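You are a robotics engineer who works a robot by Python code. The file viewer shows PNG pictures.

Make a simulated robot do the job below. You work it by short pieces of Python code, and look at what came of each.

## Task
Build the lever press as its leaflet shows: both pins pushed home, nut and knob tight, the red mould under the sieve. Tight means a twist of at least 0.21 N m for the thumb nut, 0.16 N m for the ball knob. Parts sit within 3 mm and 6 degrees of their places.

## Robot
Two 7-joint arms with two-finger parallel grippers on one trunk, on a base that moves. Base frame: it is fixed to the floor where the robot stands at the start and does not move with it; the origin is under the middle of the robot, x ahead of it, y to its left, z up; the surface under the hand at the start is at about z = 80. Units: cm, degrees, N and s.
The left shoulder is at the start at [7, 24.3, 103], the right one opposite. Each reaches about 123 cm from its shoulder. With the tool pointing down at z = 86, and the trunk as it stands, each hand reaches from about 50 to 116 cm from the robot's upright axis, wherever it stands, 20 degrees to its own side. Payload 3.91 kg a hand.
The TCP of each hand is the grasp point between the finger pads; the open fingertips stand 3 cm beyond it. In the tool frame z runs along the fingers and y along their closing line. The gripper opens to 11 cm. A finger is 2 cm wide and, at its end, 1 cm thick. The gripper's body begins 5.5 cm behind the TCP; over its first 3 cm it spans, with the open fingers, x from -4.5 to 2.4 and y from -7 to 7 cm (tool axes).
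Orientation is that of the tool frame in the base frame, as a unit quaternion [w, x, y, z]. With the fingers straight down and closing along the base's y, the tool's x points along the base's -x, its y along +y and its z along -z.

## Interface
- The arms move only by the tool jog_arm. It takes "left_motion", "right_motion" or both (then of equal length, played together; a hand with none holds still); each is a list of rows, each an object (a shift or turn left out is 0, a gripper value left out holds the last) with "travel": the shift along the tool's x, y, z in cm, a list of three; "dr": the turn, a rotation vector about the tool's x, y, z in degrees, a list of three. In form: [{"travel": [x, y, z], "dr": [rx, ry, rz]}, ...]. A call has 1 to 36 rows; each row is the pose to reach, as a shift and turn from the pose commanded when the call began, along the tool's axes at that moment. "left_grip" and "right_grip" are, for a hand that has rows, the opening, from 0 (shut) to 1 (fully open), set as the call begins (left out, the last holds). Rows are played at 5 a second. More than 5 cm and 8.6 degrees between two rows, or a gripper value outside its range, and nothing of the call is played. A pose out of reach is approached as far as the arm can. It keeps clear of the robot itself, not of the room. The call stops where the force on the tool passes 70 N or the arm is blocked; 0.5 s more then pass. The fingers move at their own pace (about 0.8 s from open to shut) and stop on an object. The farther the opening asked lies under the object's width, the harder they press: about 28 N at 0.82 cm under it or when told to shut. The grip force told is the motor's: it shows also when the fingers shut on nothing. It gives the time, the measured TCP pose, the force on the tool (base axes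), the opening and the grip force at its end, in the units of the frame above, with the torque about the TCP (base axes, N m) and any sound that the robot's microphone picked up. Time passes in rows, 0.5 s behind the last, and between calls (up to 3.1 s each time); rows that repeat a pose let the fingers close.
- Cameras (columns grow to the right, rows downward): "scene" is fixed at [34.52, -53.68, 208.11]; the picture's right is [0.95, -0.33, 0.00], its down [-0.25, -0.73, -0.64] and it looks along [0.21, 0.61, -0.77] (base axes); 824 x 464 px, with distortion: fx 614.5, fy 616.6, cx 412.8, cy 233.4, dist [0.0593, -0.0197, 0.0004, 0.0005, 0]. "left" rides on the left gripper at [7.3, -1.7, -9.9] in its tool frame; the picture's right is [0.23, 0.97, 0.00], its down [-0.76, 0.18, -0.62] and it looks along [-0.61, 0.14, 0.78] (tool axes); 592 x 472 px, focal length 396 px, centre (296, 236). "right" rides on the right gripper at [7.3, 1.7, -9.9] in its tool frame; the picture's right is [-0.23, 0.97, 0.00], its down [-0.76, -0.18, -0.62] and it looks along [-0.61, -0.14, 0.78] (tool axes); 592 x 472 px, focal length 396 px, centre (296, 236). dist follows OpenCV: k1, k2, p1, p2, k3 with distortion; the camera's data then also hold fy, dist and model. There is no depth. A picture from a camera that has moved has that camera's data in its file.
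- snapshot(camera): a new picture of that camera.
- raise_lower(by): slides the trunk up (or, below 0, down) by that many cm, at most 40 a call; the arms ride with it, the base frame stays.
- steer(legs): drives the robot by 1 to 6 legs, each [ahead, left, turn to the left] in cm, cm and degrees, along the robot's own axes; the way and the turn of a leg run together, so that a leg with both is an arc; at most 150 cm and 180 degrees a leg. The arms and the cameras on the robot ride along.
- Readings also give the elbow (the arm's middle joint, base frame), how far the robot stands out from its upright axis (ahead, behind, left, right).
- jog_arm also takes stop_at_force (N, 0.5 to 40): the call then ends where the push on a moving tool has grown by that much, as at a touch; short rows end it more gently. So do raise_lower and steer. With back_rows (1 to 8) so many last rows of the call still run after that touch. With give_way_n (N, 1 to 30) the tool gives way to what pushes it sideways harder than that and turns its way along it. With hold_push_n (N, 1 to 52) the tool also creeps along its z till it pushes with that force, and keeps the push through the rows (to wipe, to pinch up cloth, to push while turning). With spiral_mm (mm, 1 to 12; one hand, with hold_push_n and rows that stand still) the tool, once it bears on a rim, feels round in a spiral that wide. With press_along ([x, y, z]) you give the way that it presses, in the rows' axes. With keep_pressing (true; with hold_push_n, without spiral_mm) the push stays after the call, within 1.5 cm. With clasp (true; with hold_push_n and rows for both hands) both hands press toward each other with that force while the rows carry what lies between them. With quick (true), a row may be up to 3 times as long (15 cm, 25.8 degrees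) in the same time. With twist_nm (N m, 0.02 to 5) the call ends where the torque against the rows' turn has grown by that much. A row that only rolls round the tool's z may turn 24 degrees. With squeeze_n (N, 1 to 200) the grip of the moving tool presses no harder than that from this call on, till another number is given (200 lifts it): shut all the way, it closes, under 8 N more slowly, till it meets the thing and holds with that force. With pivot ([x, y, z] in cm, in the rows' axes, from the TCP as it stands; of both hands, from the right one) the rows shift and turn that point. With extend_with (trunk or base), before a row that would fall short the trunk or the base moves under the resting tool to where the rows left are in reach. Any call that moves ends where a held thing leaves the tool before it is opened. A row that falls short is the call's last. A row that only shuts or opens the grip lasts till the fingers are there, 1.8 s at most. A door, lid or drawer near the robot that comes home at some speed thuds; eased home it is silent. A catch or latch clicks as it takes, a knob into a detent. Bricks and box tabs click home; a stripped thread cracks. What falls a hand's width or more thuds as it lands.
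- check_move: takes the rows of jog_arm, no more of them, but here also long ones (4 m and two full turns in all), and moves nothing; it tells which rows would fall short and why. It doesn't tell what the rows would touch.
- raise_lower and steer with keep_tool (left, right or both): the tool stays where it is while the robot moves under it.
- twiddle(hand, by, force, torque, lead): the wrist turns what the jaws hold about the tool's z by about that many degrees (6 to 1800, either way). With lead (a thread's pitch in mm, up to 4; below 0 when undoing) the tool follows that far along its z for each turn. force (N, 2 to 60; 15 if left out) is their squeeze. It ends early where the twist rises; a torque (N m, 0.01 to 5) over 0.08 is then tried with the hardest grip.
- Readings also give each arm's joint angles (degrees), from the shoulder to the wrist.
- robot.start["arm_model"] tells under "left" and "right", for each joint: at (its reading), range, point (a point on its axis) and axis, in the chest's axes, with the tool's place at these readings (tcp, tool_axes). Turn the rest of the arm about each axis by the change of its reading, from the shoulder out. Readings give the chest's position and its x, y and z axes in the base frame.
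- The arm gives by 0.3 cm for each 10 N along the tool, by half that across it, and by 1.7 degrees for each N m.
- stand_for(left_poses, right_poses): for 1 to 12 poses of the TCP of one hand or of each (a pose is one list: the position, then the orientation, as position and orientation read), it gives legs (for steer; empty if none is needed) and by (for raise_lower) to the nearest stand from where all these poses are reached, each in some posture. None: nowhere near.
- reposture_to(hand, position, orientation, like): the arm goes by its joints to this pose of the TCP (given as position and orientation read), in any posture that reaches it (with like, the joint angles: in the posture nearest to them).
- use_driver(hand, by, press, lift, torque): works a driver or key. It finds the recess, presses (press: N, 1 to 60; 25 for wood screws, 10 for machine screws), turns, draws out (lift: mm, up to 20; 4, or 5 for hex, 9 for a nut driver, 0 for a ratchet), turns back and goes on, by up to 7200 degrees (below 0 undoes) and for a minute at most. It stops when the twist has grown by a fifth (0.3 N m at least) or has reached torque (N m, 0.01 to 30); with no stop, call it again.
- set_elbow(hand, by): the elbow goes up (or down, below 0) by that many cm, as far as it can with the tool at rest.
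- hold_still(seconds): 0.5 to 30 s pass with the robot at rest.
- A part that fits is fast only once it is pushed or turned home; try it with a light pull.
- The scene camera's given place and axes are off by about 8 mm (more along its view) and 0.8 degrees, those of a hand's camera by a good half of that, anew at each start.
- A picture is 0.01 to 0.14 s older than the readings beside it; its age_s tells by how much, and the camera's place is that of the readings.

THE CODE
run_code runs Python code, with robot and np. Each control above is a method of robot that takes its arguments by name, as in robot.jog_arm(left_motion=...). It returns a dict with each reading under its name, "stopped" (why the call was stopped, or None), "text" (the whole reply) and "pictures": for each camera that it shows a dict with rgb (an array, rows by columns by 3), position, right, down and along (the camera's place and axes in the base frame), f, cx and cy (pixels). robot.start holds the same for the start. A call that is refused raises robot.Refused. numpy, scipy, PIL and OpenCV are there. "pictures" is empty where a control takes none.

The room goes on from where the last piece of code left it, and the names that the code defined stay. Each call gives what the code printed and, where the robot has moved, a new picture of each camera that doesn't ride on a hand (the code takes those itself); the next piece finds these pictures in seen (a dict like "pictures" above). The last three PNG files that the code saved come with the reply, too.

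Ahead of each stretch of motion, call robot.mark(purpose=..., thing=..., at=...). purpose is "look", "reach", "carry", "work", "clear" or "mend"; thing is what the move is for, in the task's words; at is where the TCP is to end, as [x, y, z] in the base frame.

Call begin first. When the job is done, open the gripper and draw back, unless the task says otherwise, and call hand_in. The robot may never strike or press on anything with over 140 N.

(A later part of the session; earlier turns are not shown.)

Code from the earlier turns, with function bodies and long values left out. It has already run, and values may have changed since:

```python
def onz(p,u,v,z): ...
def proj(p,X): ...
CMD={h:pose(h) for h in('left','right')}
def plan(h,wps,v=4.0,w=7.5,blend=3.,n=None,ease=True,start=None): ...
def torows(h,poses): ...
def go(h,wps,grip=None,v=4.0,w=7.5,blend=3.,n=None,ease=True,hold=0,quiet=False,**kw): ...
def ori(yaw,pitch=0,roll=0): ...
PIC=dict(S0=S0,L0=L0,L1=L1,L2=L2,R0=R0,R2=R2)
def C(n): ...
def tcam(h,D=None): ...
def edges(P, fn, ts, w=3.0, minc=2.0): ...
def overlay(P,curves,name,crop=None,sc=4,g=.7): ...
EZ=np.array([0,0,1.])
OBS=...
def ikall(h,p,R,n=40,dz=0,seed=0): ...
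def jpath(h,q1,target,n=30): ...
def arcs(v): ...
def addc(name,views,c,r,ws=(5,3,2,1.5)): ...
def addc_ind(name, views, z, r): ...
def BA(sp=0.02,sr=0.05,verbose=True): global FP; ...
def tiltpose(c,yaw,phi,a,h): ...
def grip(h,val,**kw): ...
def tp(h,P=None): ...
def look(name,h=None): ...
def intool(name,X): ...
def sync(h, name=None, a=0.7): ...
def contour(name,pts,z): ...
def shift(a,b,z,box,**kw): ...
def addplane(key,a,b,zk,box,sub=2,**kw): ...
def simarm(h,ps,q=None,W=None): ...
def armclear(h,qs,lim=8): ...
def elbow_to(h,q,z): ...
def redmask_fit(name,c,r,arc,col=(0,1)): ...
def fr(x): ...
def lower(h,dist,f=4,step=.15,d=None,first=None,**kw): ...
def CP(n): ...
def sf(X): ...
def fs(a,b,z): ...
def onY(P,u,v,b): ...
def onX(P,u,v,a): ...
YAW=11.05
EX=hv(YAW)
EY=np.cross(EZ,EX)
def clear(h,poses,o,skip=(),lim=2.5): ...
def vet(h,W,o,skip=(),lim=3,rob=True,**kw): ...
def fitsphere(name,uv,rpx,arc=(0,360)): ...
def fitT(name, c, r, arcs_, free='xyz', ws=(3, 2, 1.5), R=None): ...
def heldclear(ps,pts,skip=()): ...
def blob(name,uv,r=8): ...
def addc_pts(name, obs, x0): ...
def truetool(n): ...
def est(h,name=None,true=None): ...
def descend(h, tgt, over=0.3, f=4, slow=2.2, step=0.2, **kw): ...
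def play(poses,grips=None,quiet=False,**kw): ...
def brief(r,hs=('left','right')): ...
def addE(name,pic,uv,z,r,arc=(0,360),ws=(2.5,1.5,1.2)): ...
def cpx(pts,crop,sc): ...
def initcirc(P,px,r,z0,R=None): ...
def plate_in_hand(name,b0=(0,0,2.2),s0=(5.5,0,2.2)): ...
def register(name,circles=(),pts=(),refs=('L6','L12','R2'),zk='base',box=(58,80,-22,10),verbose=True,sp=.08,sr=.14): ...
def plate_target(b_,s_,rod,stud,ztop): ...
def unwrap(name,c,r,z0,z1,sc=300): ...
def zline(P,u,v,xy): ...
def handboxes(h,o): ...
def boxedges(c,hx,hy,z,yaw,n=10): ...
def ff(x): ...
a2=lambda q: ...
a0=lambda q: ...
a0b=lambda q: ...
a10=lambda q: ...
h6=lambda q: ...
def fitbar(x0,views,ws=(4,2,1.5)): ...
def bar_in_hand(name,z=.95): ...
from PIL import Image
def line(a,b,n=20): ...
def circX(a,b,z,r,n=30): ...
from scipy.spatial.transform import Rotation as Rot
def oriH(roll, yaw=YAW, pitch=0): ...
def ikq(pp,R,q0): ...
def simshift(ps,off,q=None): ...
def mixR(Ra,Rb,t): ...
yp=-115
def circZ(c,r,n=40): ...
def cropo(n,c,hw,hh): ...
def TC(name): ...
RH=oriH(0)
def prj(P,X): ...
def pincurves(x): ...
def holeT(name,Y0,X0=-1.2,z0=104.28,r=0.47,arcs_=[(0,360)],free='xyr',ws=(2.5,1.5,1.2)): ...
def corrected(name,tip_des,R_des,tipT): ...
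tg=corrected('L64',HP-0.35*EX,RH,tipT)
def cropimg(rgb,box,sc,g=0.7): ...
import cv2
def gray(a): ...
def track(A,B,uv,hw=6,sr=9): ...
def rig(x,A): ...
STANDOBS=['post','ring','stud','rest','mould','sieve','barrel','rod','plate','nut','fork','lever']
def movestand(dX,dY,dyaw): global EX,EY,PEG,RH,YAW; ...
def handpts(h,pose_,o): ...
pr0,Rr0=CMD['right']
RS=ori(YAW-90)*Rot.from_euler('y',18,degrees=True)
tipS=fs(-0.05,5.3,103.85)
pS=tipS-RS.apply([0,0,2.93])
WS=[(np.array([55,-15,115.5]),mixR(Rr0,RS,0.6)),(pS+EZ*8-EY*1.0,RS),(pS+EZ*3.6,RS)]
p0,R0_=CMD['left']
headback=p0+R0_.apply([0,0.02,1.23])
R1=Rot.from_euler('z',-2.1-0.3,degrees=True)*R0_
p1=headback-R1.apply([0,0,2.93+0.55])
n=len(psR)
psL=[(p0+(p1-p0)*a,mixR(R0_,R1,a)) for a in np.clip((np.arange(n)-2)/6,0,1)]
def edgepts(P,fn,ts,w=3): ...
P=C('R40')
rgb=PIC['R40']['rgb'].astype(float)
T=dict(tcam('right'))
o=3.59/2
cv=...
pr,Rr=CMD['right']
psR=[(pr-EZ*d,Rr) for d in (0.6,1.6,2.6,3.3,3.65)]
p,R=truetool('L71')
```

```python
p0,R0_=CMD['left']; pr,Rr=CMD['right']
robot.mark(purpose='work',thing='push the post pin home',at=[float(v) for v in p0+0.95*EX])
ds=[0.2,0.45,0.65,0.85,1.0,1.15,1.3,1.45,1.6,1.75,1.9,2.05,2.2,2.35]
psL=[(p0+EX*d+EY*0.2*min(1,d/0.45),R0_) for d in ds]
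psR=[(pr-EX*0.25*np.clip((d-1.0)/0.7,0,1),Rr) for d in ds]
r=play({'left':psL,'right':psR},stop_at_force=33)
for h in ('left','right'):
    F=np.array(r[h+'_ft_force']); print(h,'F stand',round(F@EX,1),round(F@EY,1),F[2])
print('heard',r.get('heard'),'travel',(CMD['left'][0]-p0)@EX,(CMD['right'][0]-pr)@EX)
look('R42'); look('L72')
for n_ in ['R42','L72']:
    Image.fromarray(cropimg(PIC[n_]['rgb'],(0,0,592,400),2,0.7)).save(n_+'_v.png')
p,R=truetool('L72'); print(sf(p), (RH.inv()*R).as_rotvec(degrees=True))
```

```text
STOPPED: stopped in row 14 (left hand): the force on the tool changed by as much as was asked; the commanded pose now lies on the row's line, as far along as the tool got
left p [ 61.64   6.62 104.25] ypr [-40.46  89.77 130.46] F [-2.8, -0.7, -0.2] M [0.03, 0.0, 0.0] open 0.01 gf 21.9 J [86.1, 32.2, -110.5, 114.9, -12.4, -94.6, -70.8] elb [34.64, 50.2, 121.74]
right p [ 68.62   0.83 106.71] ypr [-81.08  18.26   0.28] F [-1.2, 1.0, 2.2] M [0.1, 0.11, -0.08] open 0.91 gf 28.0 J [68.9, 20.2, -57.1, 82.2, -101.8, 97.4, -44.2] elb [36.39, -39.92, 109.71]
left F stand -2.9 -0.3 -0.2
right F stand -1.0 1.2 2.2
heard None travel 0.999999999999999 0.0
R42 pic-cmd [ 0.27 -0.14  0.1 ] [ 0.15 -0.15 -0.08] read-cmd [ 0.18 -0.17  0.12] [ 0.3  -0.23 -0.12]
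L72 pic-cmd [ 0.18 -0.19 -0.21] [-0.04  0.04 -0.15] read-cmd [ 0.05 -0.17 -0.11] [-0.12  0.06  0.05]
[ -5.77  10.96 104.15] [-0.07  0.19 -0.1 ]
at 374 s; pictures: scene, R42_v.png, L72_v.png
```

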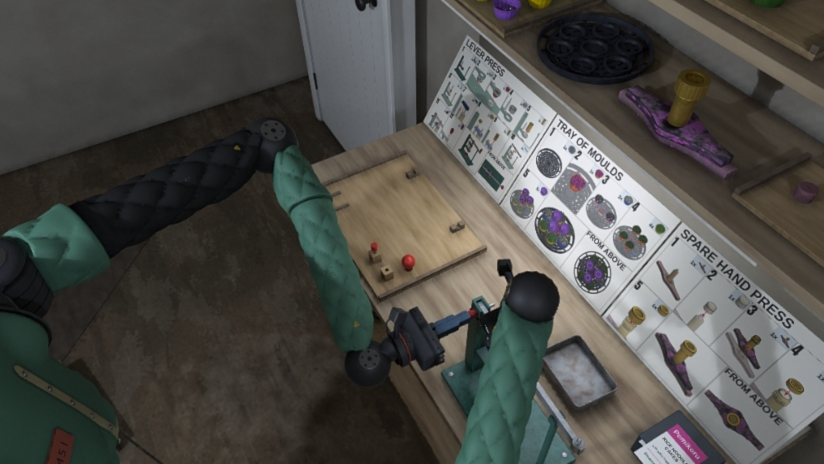

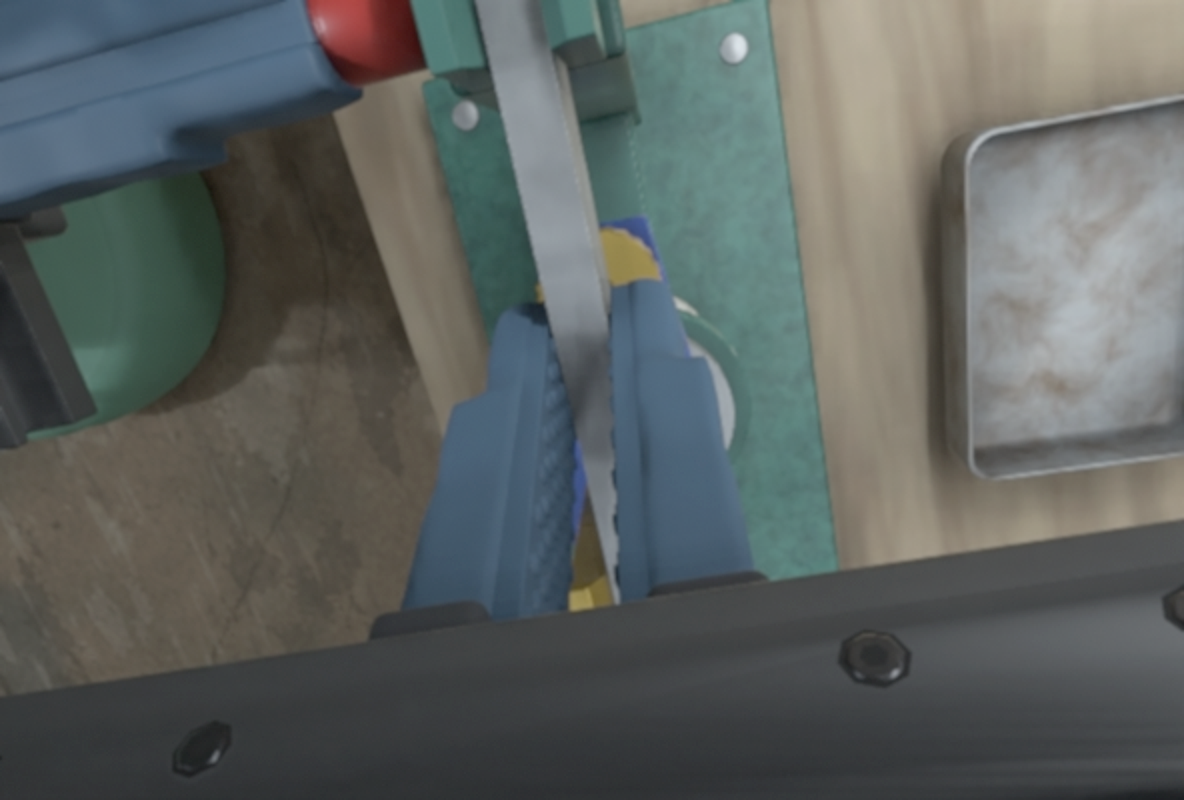

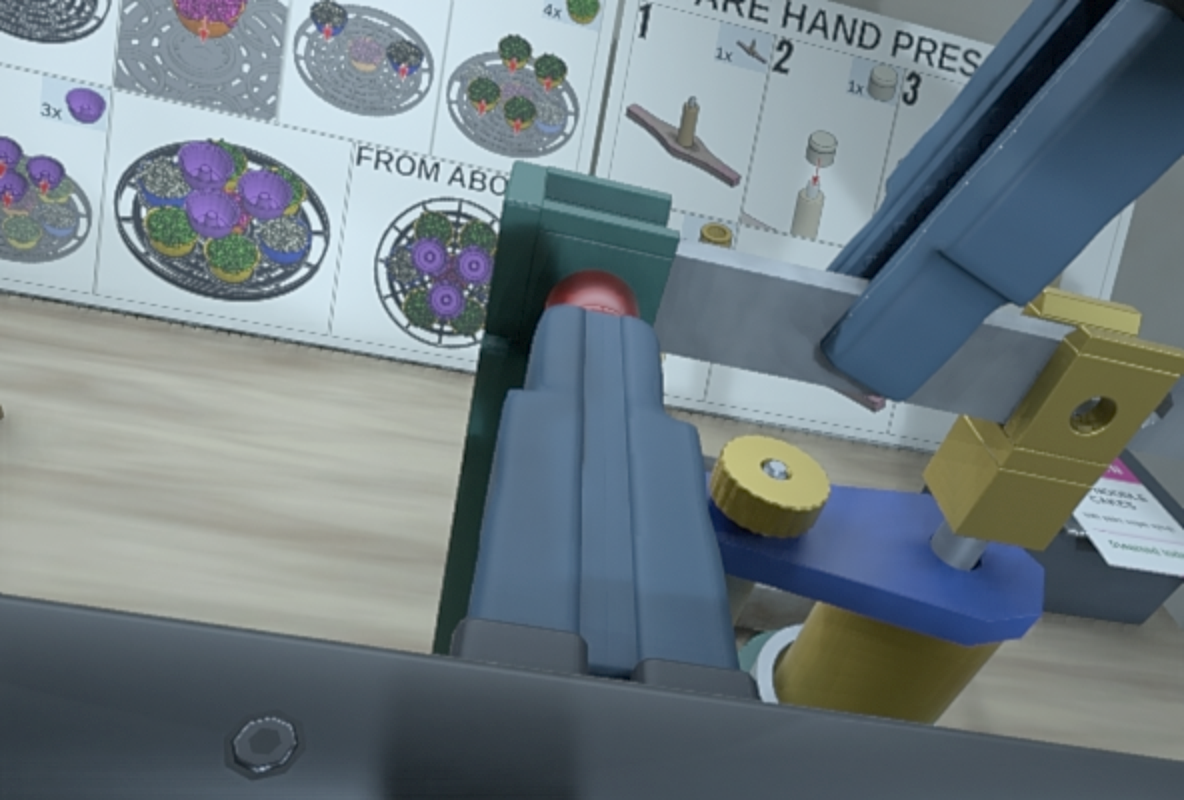

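```python
from matplotlib.path import Path as MP
maskR=[MP(np.array([[0,345],[592,255],[592,472],[0,472]])),MP(np.array([[0,330],[70,225],[125,172],[150,172],[172,218],[125,340]])),MP(np.array([[448,105],[485,100],[592,185],[592,265],[515,275],[448,165]]))]
def viewR(p,R,X):
    T=tcam('right'); return np.array([np.ravel(proj(T,R.inv().apply(x-p)))[:2] for x in X])
tg=[fs(0,0,104.3),fs(-3,0,104.3),fs(0,-19.5,105.3),fs(0,-19.5,110),fs(-1.2,11,104.3)]
for pp,yw,tl in [([60,-41,108],-95,84),([58,-42,108],-100,88),([56,-42,109],-105,88),([56,-40,107],-105,92)]:
    R_=ori(yw)*Rot.from_euler('y',tl,degrees=True); uv=viewR(np.array(pp,float),R_,tg)
    print(pp,yw,tl,uv.round().tolist(),[any(m.contains_point(x) for m in maskR) for x in uv])
```

```text
Traceback (most recent call last):
  File "code148", line 1, in <module>
    from matplotlib.path import Path as MP
ModuleNotFoundError: No module named 'matplotlib'
at 374 s; pictures: none, as the robot has not moved
```

```python
maskR=[np.array(m,np.float32) for m in ([[0,345],[592,255],[592,472],[0,472]],[[0,330],[70,225],[125,172],[150,172],[172,218],[125,340]],[[448,105],[485,100],[592,185],[592,265],[515,275],[448,165]])]
def viewR(p,R,X):
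    T=tcam('right'); return np.array([np.ravel(proj(T,R.inv().apply(x-p)))[:2] for x in X])
tg=[fs(0,0,104.3),fs(-3,0,104.3),fs(0,-19.5,105.3),fs(0,-19.5,110),fs(-1.2,11,104.3)]
for pp,yw,tl in [([60,-41,108],-95,84),([58,-42,108],-100,80),([56,-42,108],-105,80),([54,-40,106],-108,82)]:
    R_=ori(yw)*Rot.from_euler('y',tl,degrees=True); uv=viewR(np.array(pp,float),R_,tg)
    print(pp,yw,tl,uv.round().tolist(),[any(cv2.pointPolygonTest(m,(float(x[0]),float(x[1])),False)>=0 for m in maskR) for x in uv])
```

```text
[60, -41, 108] -95 84 [[352.0, -13.0], [325.0, -4.0], [455.0, 23.0], [459.0, -63.0], [312.0, -27.0]] [False, False, False, False, False]
[58, -42, 108] -100 80 [[331.0, -45.0], [305.0, -34.0], [446.0, -12.0], [451.0, -99.0], [286.0, -57.0]] [False, False, False, False, False]
[56, -42, 108] -105 80 [[316.0, -43.0], [291.0, -32.0], [441.0, -18.0], [445.0, -103.0], [266.0, -52.0]] [False, False, False, False, False]
[54, -40, 106] -108 82 [[319.0, -47.0], [294.0, -37.0], [466.0, -40.0], [472.0, -135.0], [265.0, -51.0]] [False, False, False, False, False]
at 374 s; pictures: none, as the robot has not moved
```

```python
for pp,yw,tl in [([57,-43,116],-103,88),([56,-43,117],-106,86)]:
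    R_=ori(yw)*Rot.from_euler('y',tl,degrees=True); uv=viewR(np.array(pp,float),R_,tg)
    print(pp,yw,tl,uv.round().tolist(),[any(cv2.pointPolygonTest(m,(float(x[0]),float(x[1])),False)>=0 for m in maskR) for x in uv])
PARK2=(np.array([56,-43,117.]),ori(-108)*Rot.from_euler('y',86,degrees=True))
pr,Rr=CMD['right']
WR=[(pr+EZ*6.5-EY*0.8,Rr),(np.array([62,-18,117.]),mixR(Rr,PARK2[1],0.45)),PARK2]
OBS['lhand']=handpts('left',CMD['left'],3.6)
vet('right',WR,11,lim=4)
del OBS['lhand']
p0,R0_=CMD['left']
P2e=np.array([54.87,44.55,86.8])
WL=[(p0-EX*4.0,R0_),(np.array([54.5,22,103.]),mixR(R0_,ori(yp),0.5)),(np.r_[P2e[:2],98.],ori(yp)),(np.r_[P2e[:2],93.],ori(yp))]
OBS['ppin']=np.array([fs(a,11.04+b,104.27+c) for a in (-3,-2.1,-1.2) for b,c in ((0.9,0),(-0.9,0),(0,0.9),(0,-0.9))]+[fs(3,11,104.27)])
STANDOBS.append('ppin')
vet('left',WL,3.6,lim=4)
print(len(plan('left',WL)),len(plan('right',WR)))
```

```text
[57, -43, 116] -103 88 [[338.0, 84.0], [317.0, 92.0], [434.0, 128.0], [434.0, 75.0], [298.0, 68.0]] [False, False, False, False, False]
[56, -43, 117] -106 86 [[328.0, 80.0], [307.0, 89.0], [428.0, 124.0], [428.0, 73.0], [285.0, 64.0]] [False, False, False, False, False]
clear 15 {'lhand': (1.67, 'f-t', 0)}
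arm {} end q [ 25.  49.   0. 101. -55.  70. -54.] elbow [  6. -65.  95.]
every row is in reach
clear 18 {'post': (3.21, 'f-t', 0), 'ppin': (1.83, 'f+t', 0), 'pin2': (2.23, 'f-t', 17)}
arm {} end q [ 73.  65. -83. 103.  81. -84. -77.] elbow [ 13.  72. 119.]
every row is in reach
18 15
at 374 s; pictures: scene
```

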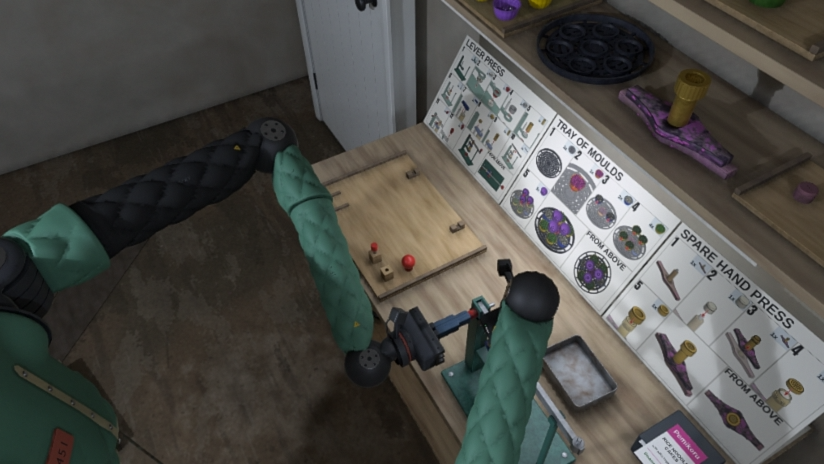

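```python
psL=plan('left',WL); psR=[CMD['right']]*3+plan('right',WR)
print(len(psL),len(psR))
robot.mark(purpose='reach',thing='second red-headed pin (right hand lets go and withdraws)',at=[float(v) for v in WL[-1][0]])
r=play({'left':psL,'right':psR},{'left':0.34,'right':1.0})
look('L73'); look('R43')
for n_ in ['R43','L73']:
    Image.fromarray(cropimg(PIC[n_]['rgb'],(0,0,592,400),2,0.7)).save(n_+'_v.png')
s=robot.snapshot(camera='scene'); PIC['S73']=s['pictures']['scene']
Image.fromarray(np.concatenate([cropimg(PIC['S68']['rgb'],(430,285,600,464),5),cropimg(PIC['S73']['rgb'],(430,285,600,464),5)],1)).save('cmp_s.png')
```

```text
18 18
left p [54.84 44.31 92.77] ypr [-114.75   -0.1    -0.06] F [0.4, -0.4, 0.3] M [-0.01, 0.02, -0.01] open 3.7 gf 0.1 J [73.9, 64.8, -84.0, 102.1, 81.5, -82.8, -77.3] elb [12.73, 71.38, 119.16]
right p [ 56.03 -42.99 116.86] ypr [-99.75  86.16   8.04] F [-0.3, -0.2, -0.7] M [0.02, 0.03, 0.04] open 10.95 gf 0.1 J [24.5, 48.0, 0.5, 99.9, -55.6, 70.0, -55.7] elb [5.39, -64.68, 94.73]
L73 pic-cmd [-0.17 -0.17 -0.14] [-0.34  0.02  0.06] read-cmd [-0.03 -0.24 -0.23] [-0.06  0.1   0.25]
R43 pic-cmd [ 0.09 -0.19 -0.23] [ 0.03 -0.46  0.12] read-cmd [ 0.03  0.01 -0.14] [ 0.02 -0.57  0.23]
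at 378 s; pictures: scene, R43_v.png, L73_v.png, cmp_s.png
```

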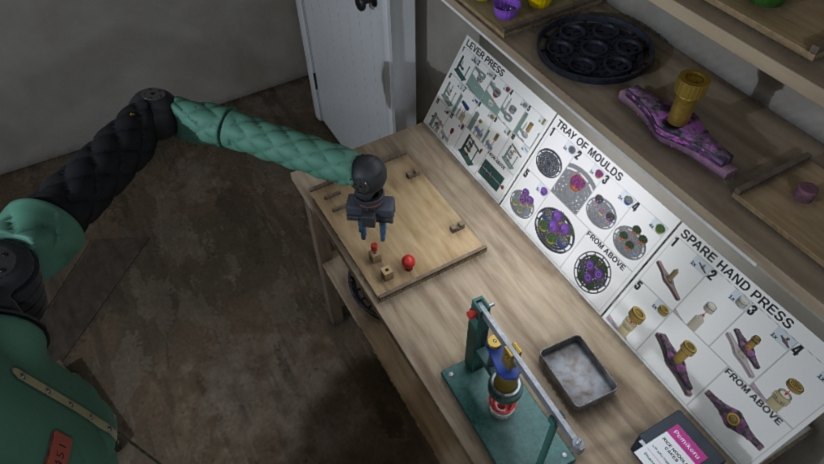

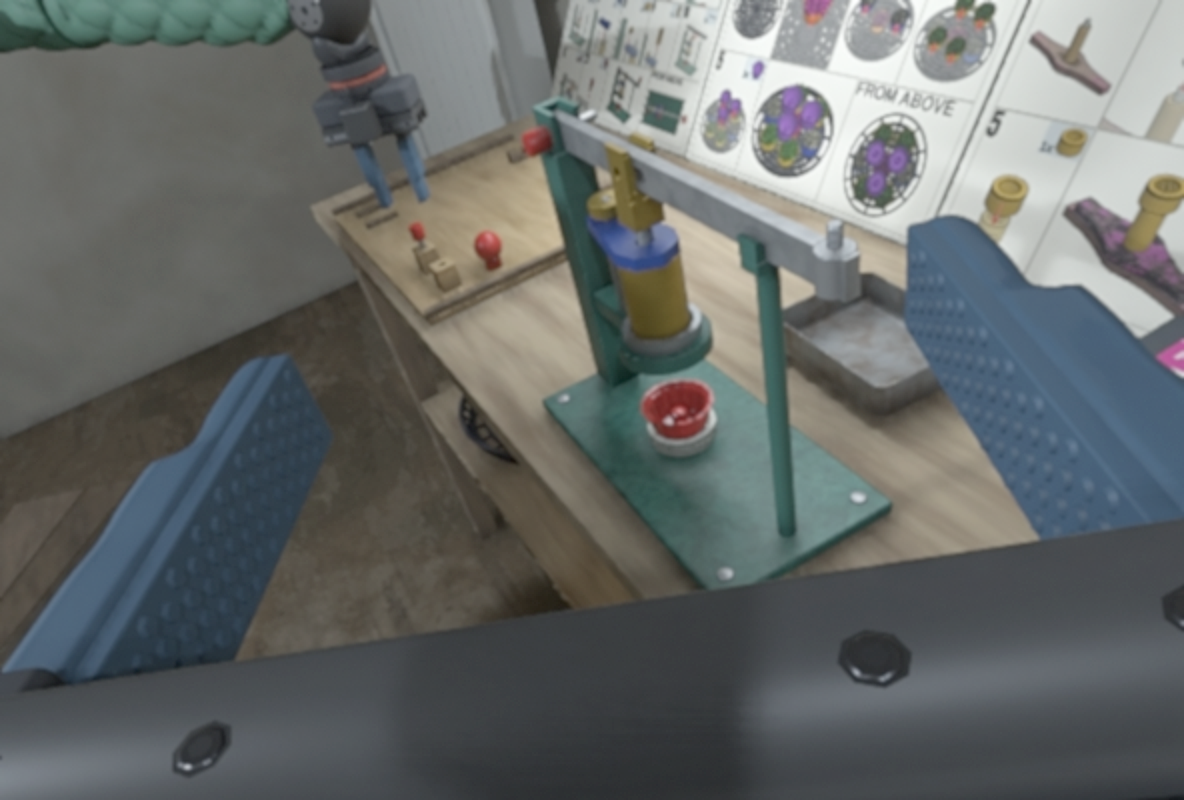

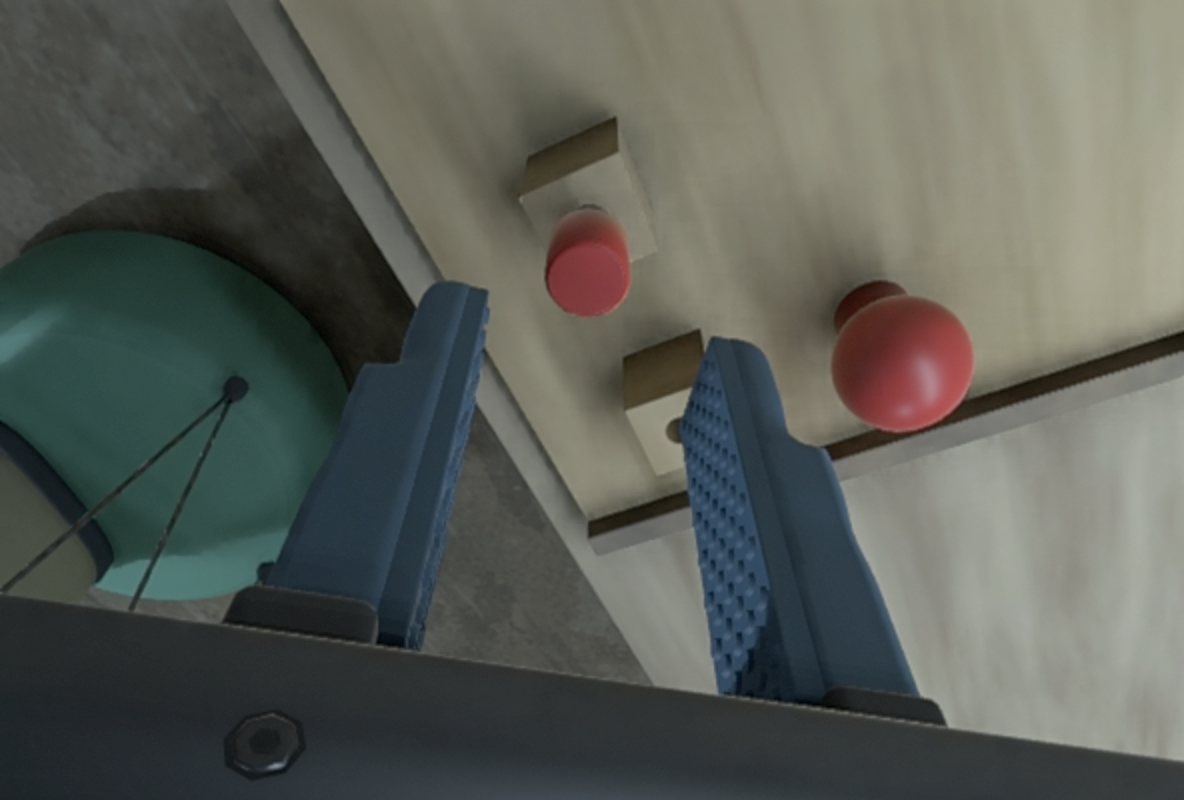

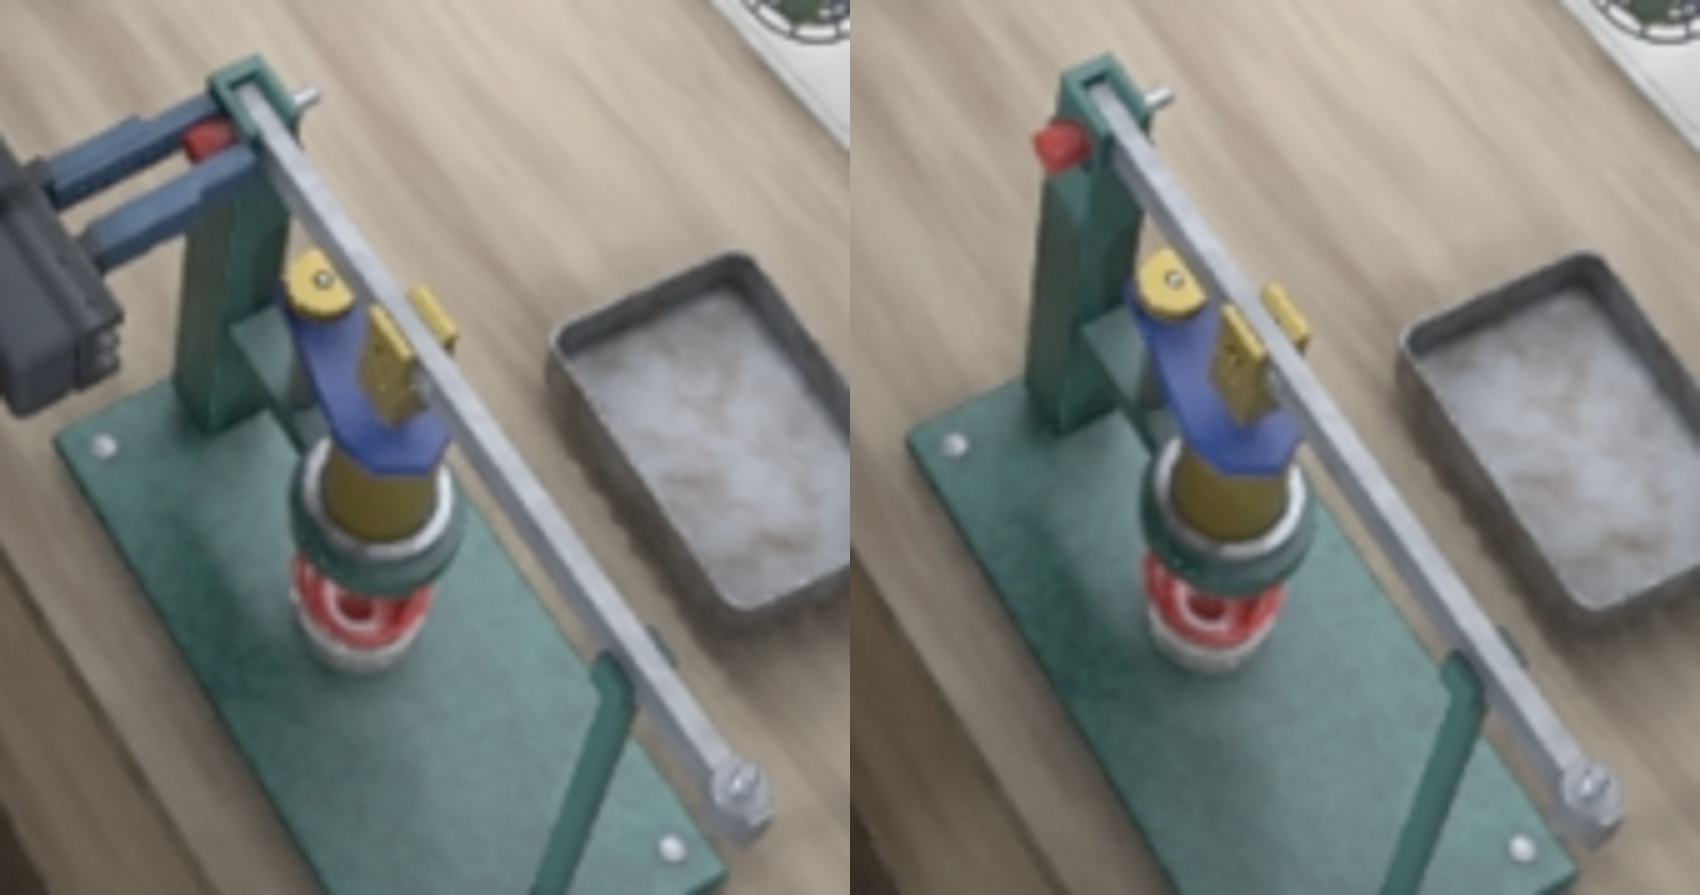

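```python
T=TC('L73'); p,R=truetool('L73'); print(p)
zt=p[2]-86.84
c=onz(T,294,139.5,zt); print(c)
o=fitT('L73',c,0.79,[(0,360)],free='xy',ws=(2.5,1.5,1.2))[0]
o60=fitT('L60',onz(TC('L60'),287.3,142.1,6.1),0.79,[(0,360)],free='xy',ws=(2.5,1.5,1.2))[0]
print(o,o60)
# same offset as worked for the first pin: there (-0.15,-0.29) was moved for the fit o60
d=np.array([o[0]-o60[0]-0.15,o[1]-o60[1]-0.29+0.02,zt-1.62]); print(d)
p0,R0_=CMD['left']
tgt=p0+R0_.apply(d)
robot.mark(purpose='reach',thing='second red-headed pin',at=[float(v) for v in tgt])
r=go('left',[(p0+R0_.apply([d[0],d[1],2.0]),R0_),(tgt,R0_)],v=1.3,blend=1.0)
look('L74')
x=[0.0,0.02,1.62,0.0,0.0,6.05]
overlay(TC('L74'),pincurves(x)[:3],'ov1.png',crop=(240,100,360,235),sc=8,g=0.6)
```

```text
[54.7  44.38 92.86]
[ 0.07 -0.06  6.02]
L73 tool circle [0.025, -0.083, 6.024, 0.79] med res 0.27 84
L60 tool circle [-0.192, -0.307, 6.1, 0.79] med res 0.38 88
[ 0.02 -0.08  6.02  0.79] [-0.19 -0.31  6.1   0.79]
[ 0.07 -0.05  4.4 ]
left p [54.96 44.5  88.52] ypr [-114.75   -0.1    -0.06] F [0.5, -0.3, 0.8] M [0.01, 0.02, 0.01] open 3.7 gf 0.0 J [71.0, 63.9, -84.6, 100.6, 79.5, -79.7, -77.6] elb [12.75, 71.26, 117.57]
L74 pic-cmd [ 0.16 -0.11 -0.04] [-0.25  0.02  0.09] read-cmd [ 0.1  -0.13 -0.08] [-0.06  0.1   0.25]
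at 380 s; pictures: scene, ov1.png
```

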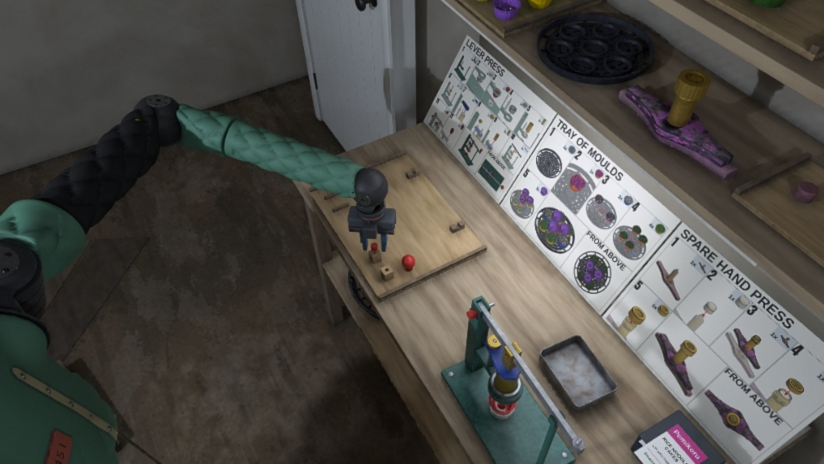

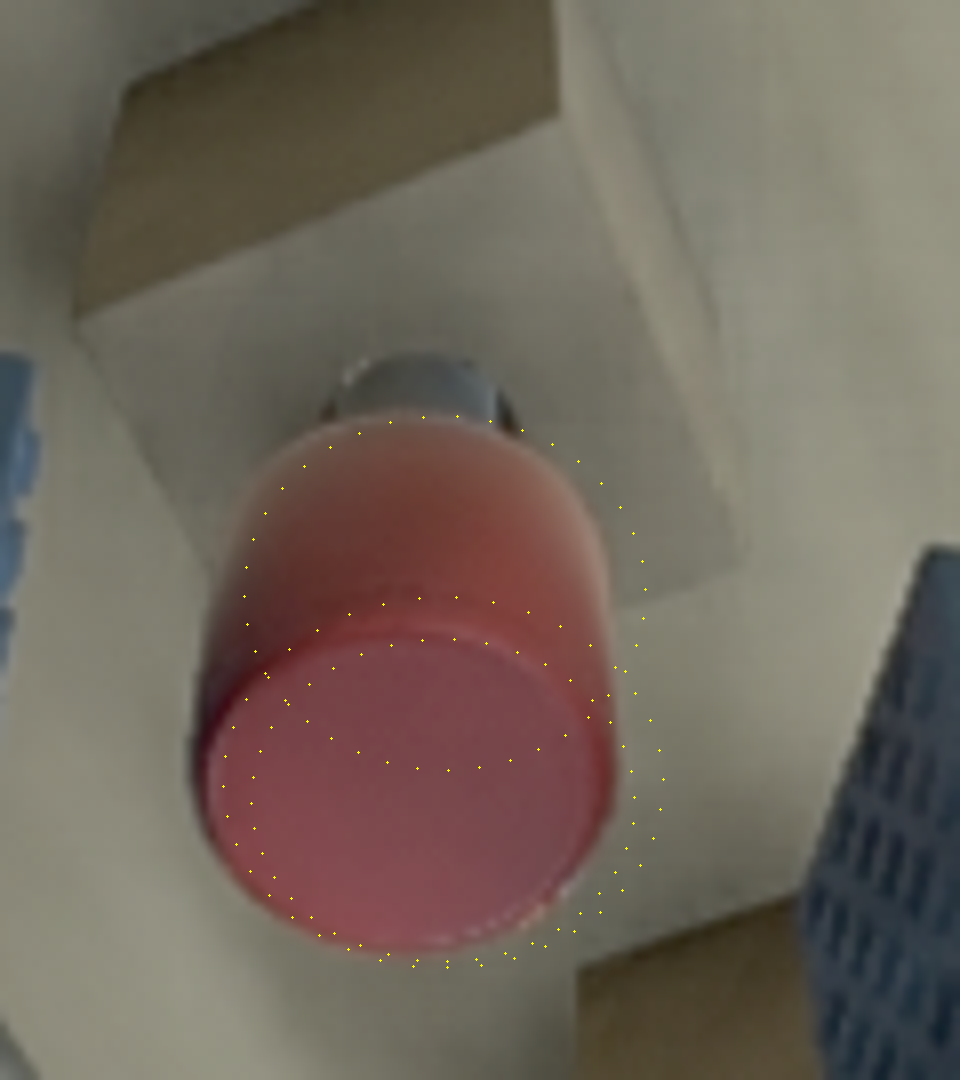

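```python
p0,R0_=CMD['left']
r=play({'left':[(p0+R0_.apply([0.02,-0.11,0]),R0_)]*4},{'left':0.0})
look('L75')
x=[0.0,0.02,1.62,0.0,0.0,6.05]
overlay(TC('L75'),pincurves(x)[:3],'ov1.png',crop=(240,100,360,235),sc=8,g=0.6)
OBS['pin2']=OBS['pin2'][OBS['pin2'][:,2]<84]
p0,R0_=CMD['left']
lift=[(p0+EZ*z,R0_) for z in (0.4,1.1,2.0,3.1,4.4)]
preF=fs(-10.4,0.1,104.25)
W3=[(p0+EZ*7.5-EY*1.0,R0_),(np.array([54,30,101.]),mixR(R0_,RH,0.35)),(np.array([52.5,10,104.2]),mixR(R0_,RH,0.85)),(fs(-13,1.5,104.25),RH),(preF,RH)]
ps3=lift+plan('left',W3,start=lift[-1])
clear('left',ps3[5:],1.8,lim=4); heldclear(ps3[5:],np.array([[0,0,z] for z in np.arange(3,7.8,0.5)]))
qs=simarm('left',ps3); armclear('left',qs); print(len(ps3),np.round(qs[-1]),np.round(np.array(qs)[:,5].min()))
print([round(float(np.linalg.norm(b[0]-a[0])),1) for a,b in zip(ps3[:-1],ps3[1:])])
print(robot.check_move(left_motion=torows('left',ps3))['text'][:600])
```

```text
left p [54.87 44.4  88.59] ypr [-114.75   -0.1    -0.06] F [-0.6, 0.3, 0.4] M [0.02, 0.03, 0.01] open 1.67 gf 28.0 J [70.9, 64.0, -84.6, 100.6, 79.5, -79.7, -77.7] elb [12.58, 71.2, 117.36]
L75 pic-cmd [ 0.   -0.18 -0.03] [-0.19  0.16  0.01] read-cmd [ 0.11 -0.29 -0.01] [-0.06  0.1   0.25]
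clear 19 {}
held {'pin2': (np.float64(3.58), 0), 'rod': (np.float64(2.97), 18), 'fork': (np.float64(1.59), 18), 'lever': (np.float64(2.41), 18), 'ppin': (np.float64(3.46), 14)}
arm {} end q [  85.   20. -109.  112.   -8. -102.  -72.] elbow [ 39.  39. 121.]
24 [  85.   20. -109.  112.   -8. -102.  -72.] -105.0
[0.7, 0.9, 1.1, 1.3, 1.7, 3.1, 2.9, 2.9, 2.9, 2.9, 2.8, 2.8, 2.8, 2.8, 2.8, 2.8, 2.8, 3.6, 3.8, 3.8, 3.8, 2.4, 1.1]
every row is in reach
at 381 s; pictures: scene, ov1.png
```

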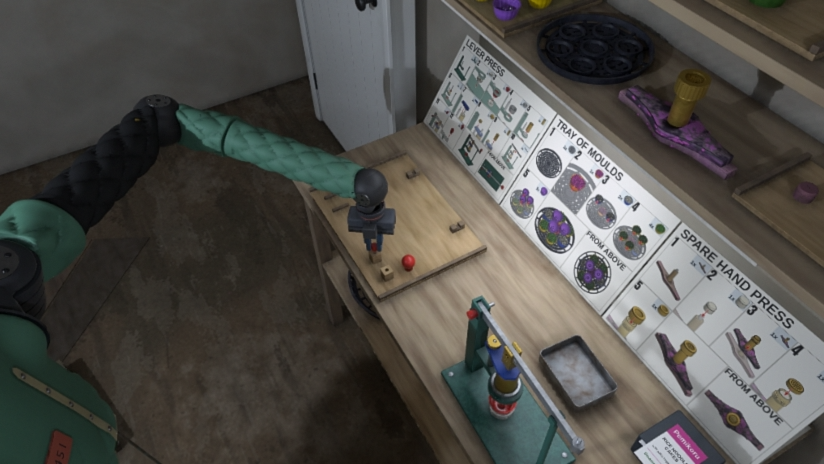

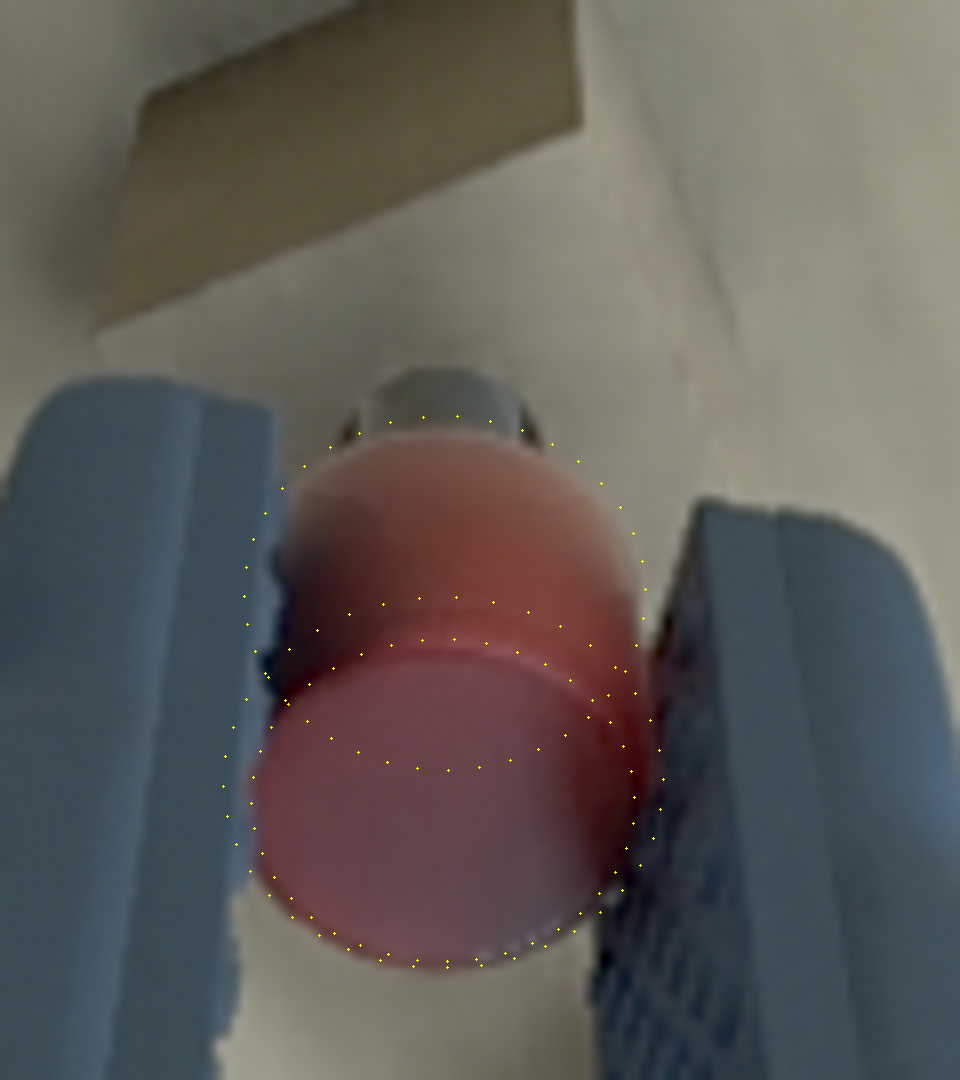

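```python
robot.mark(purpose='carry',thing='second red-headed pin',at=[float(v) for v in preF])
r=play({'left':ps3})
look('L76'); look('R44')
Image.fromarray(cropimg(PIC['L76']['rgb'],(0,0,592,400),2,0.7)).save('L76_v.png')
p,R=truetool('L76'); print(sf(p), (RH.inv()*R).as_rotvec(degrees=True))
x=[-0.04,0.0,1.62,0.0,0.0,6.05]
c=R.inv().apply(fs(-1.25,0.1,104.22)-p)
overlay(TC('L76'),pincurves(x)+[circZ(c,0.47)],'ov1.png',crop=(250,50,345,230),sc=7,g=0.7)
cw=[p+R.apply(c_) for c_ in pincurves(x)]
overlay(C('R44'),cw+[circX(-1.25,0.1,104.22,0.47)],'ov2.png',crop=(240,45,345,125),sc=11,g=0.8)
```

```text
left p [ 58.95  -5.16 104.17] ypr [-175.46   89.68   -4.54] F [-0.3, 0.5, -0.9] M [0.0, 0.01, 0.02] open 1.64 gf 27.7 J [84.5, 20.6, -108.4, 111.6, -9.2, -102.2, -72.7] elb [38.77, 39.88, 120.12]
L76 pic-cmd [-0.03 -0.12 -0.09] [ 0.16  0.29 -0.11] read-cmd [ 0.07 -0.31 -0.08] [-0.03  0.32  0.13]
R44 pic-cmd [-0.05 -0.28 -0.28] [ 0.13 -0.46  0.15] read-cmd [ 0.07 -0.05 -0.22] [ 0.09 -0.52  0.3 ]
[-10.45  -0.02 104.16] [-0.11 -0.26  0.21]
at 386 s; pictures: scene, L76_v.png, ov1.png, ov2.png
```

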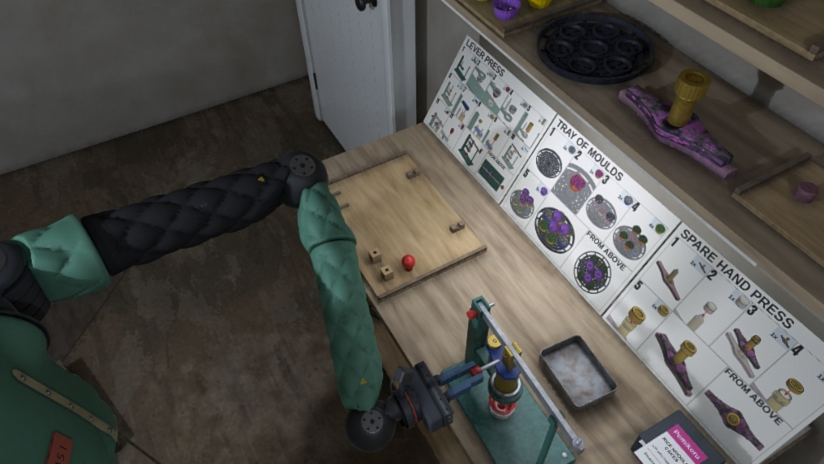

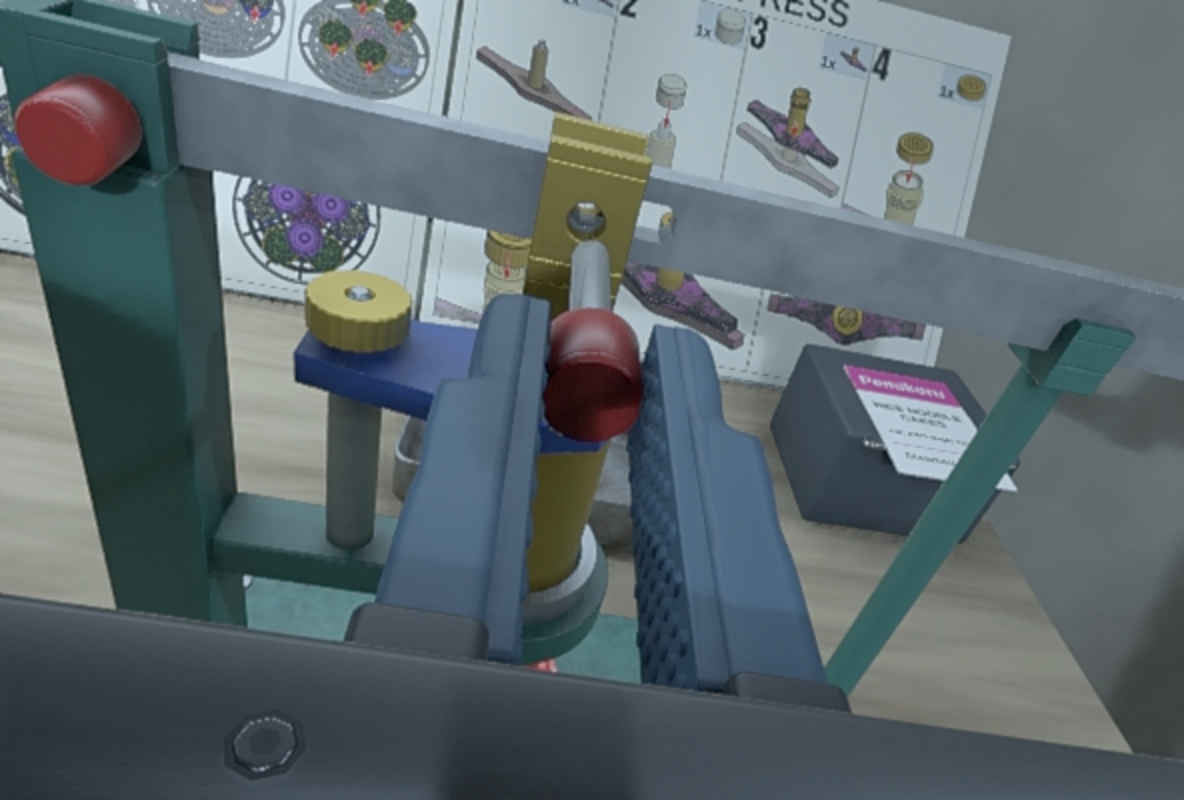

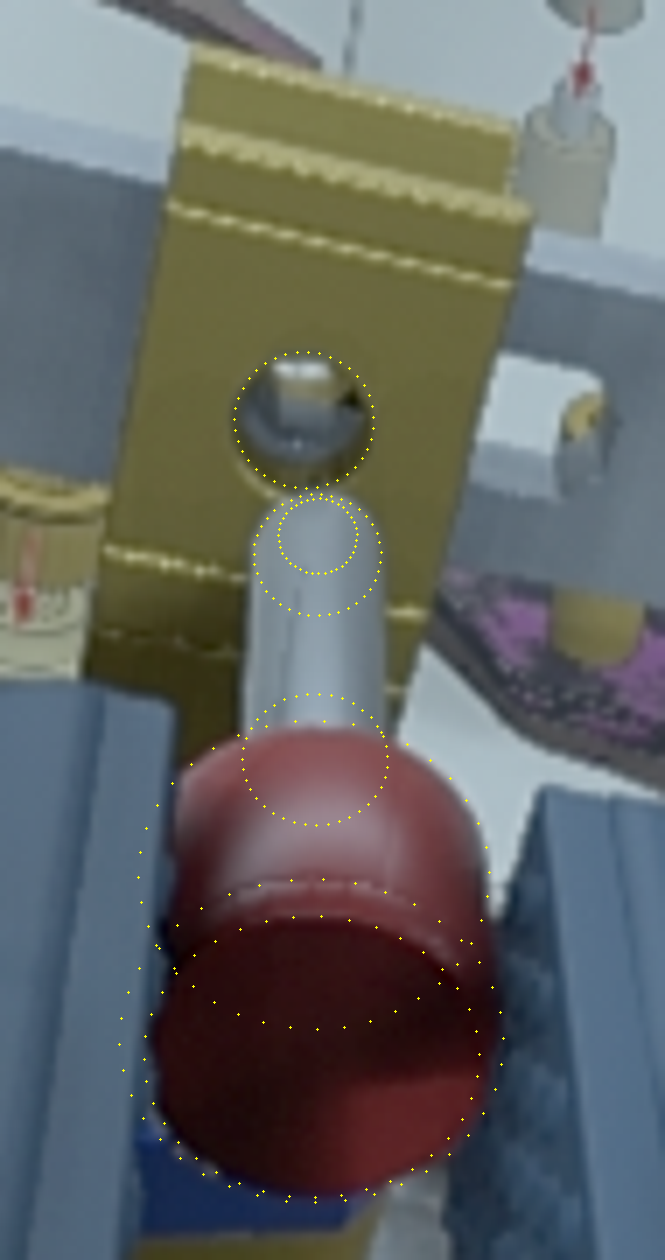

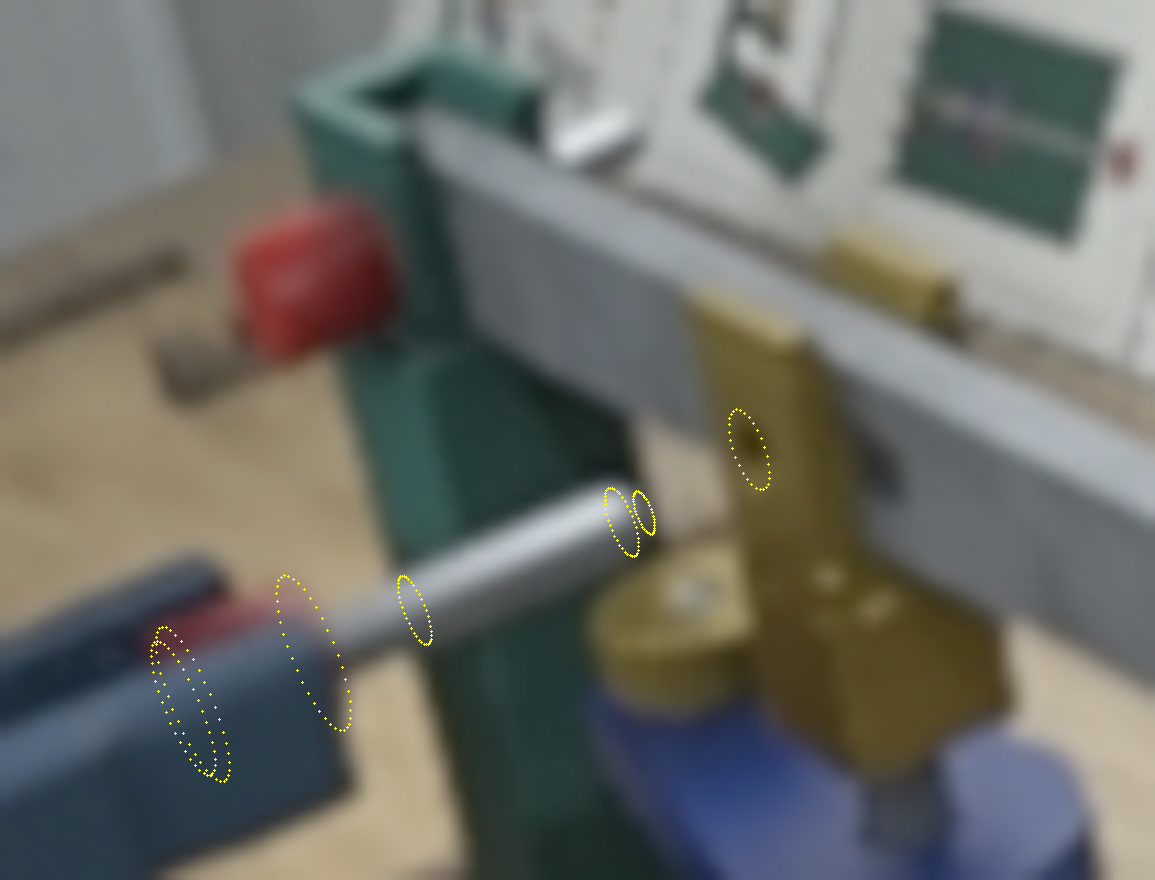

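```python
o=holeT('L76',0.1,X0=-1.25,z0=104.2,arcs_=[(-140,140)],free='xyr'); print(o)
p,R=truetool('L76'); HF=p+R.apply(o[:3]); hf=sf(HF); print(hf)
P=C('L76')
cv=[circX(hf[0],hf[1],hf[2],o[3]),circX(hf[0]+0.66,hf[1],hf[2],o[3]),circX(hf[0]+1.76,hf[1],hf[2],o[3]),
    line(fs(-0.5,-2.3,hf[2]-0.47),fs(-0.5,-1.0,hf[2]-0.47),10),line(fs(-0.5,-2.3,hf[2]+0.47),fs(-0.5,-1.0,hf[2]+0.47),10),line(fs(0.4,-2.3,hf[2]-0.47),fs(0.4,-1.0,hf[2]-0.47),10),
    line(fs(-0.5,-3,hf[2]+1.1),fs(-0.5,3,hf[2]+1.1),20),line(fs(-0.5,-3,hf[2]-1.1),fs(-0.5,3,hf[2]-1.1),20)]
overlay(P,cv,'ov1.png',crop=(260,65,350,145),sc=13,g=0.7)
```

```text
L76 tool circle [0.05, -0.143, 9.198, 0.47] med res 0.25 70
[ 0.05 -0.14  9.2   0.47]
[ -1.25   0.11 104.17]
at 386 s; pictures: ov1.png
```

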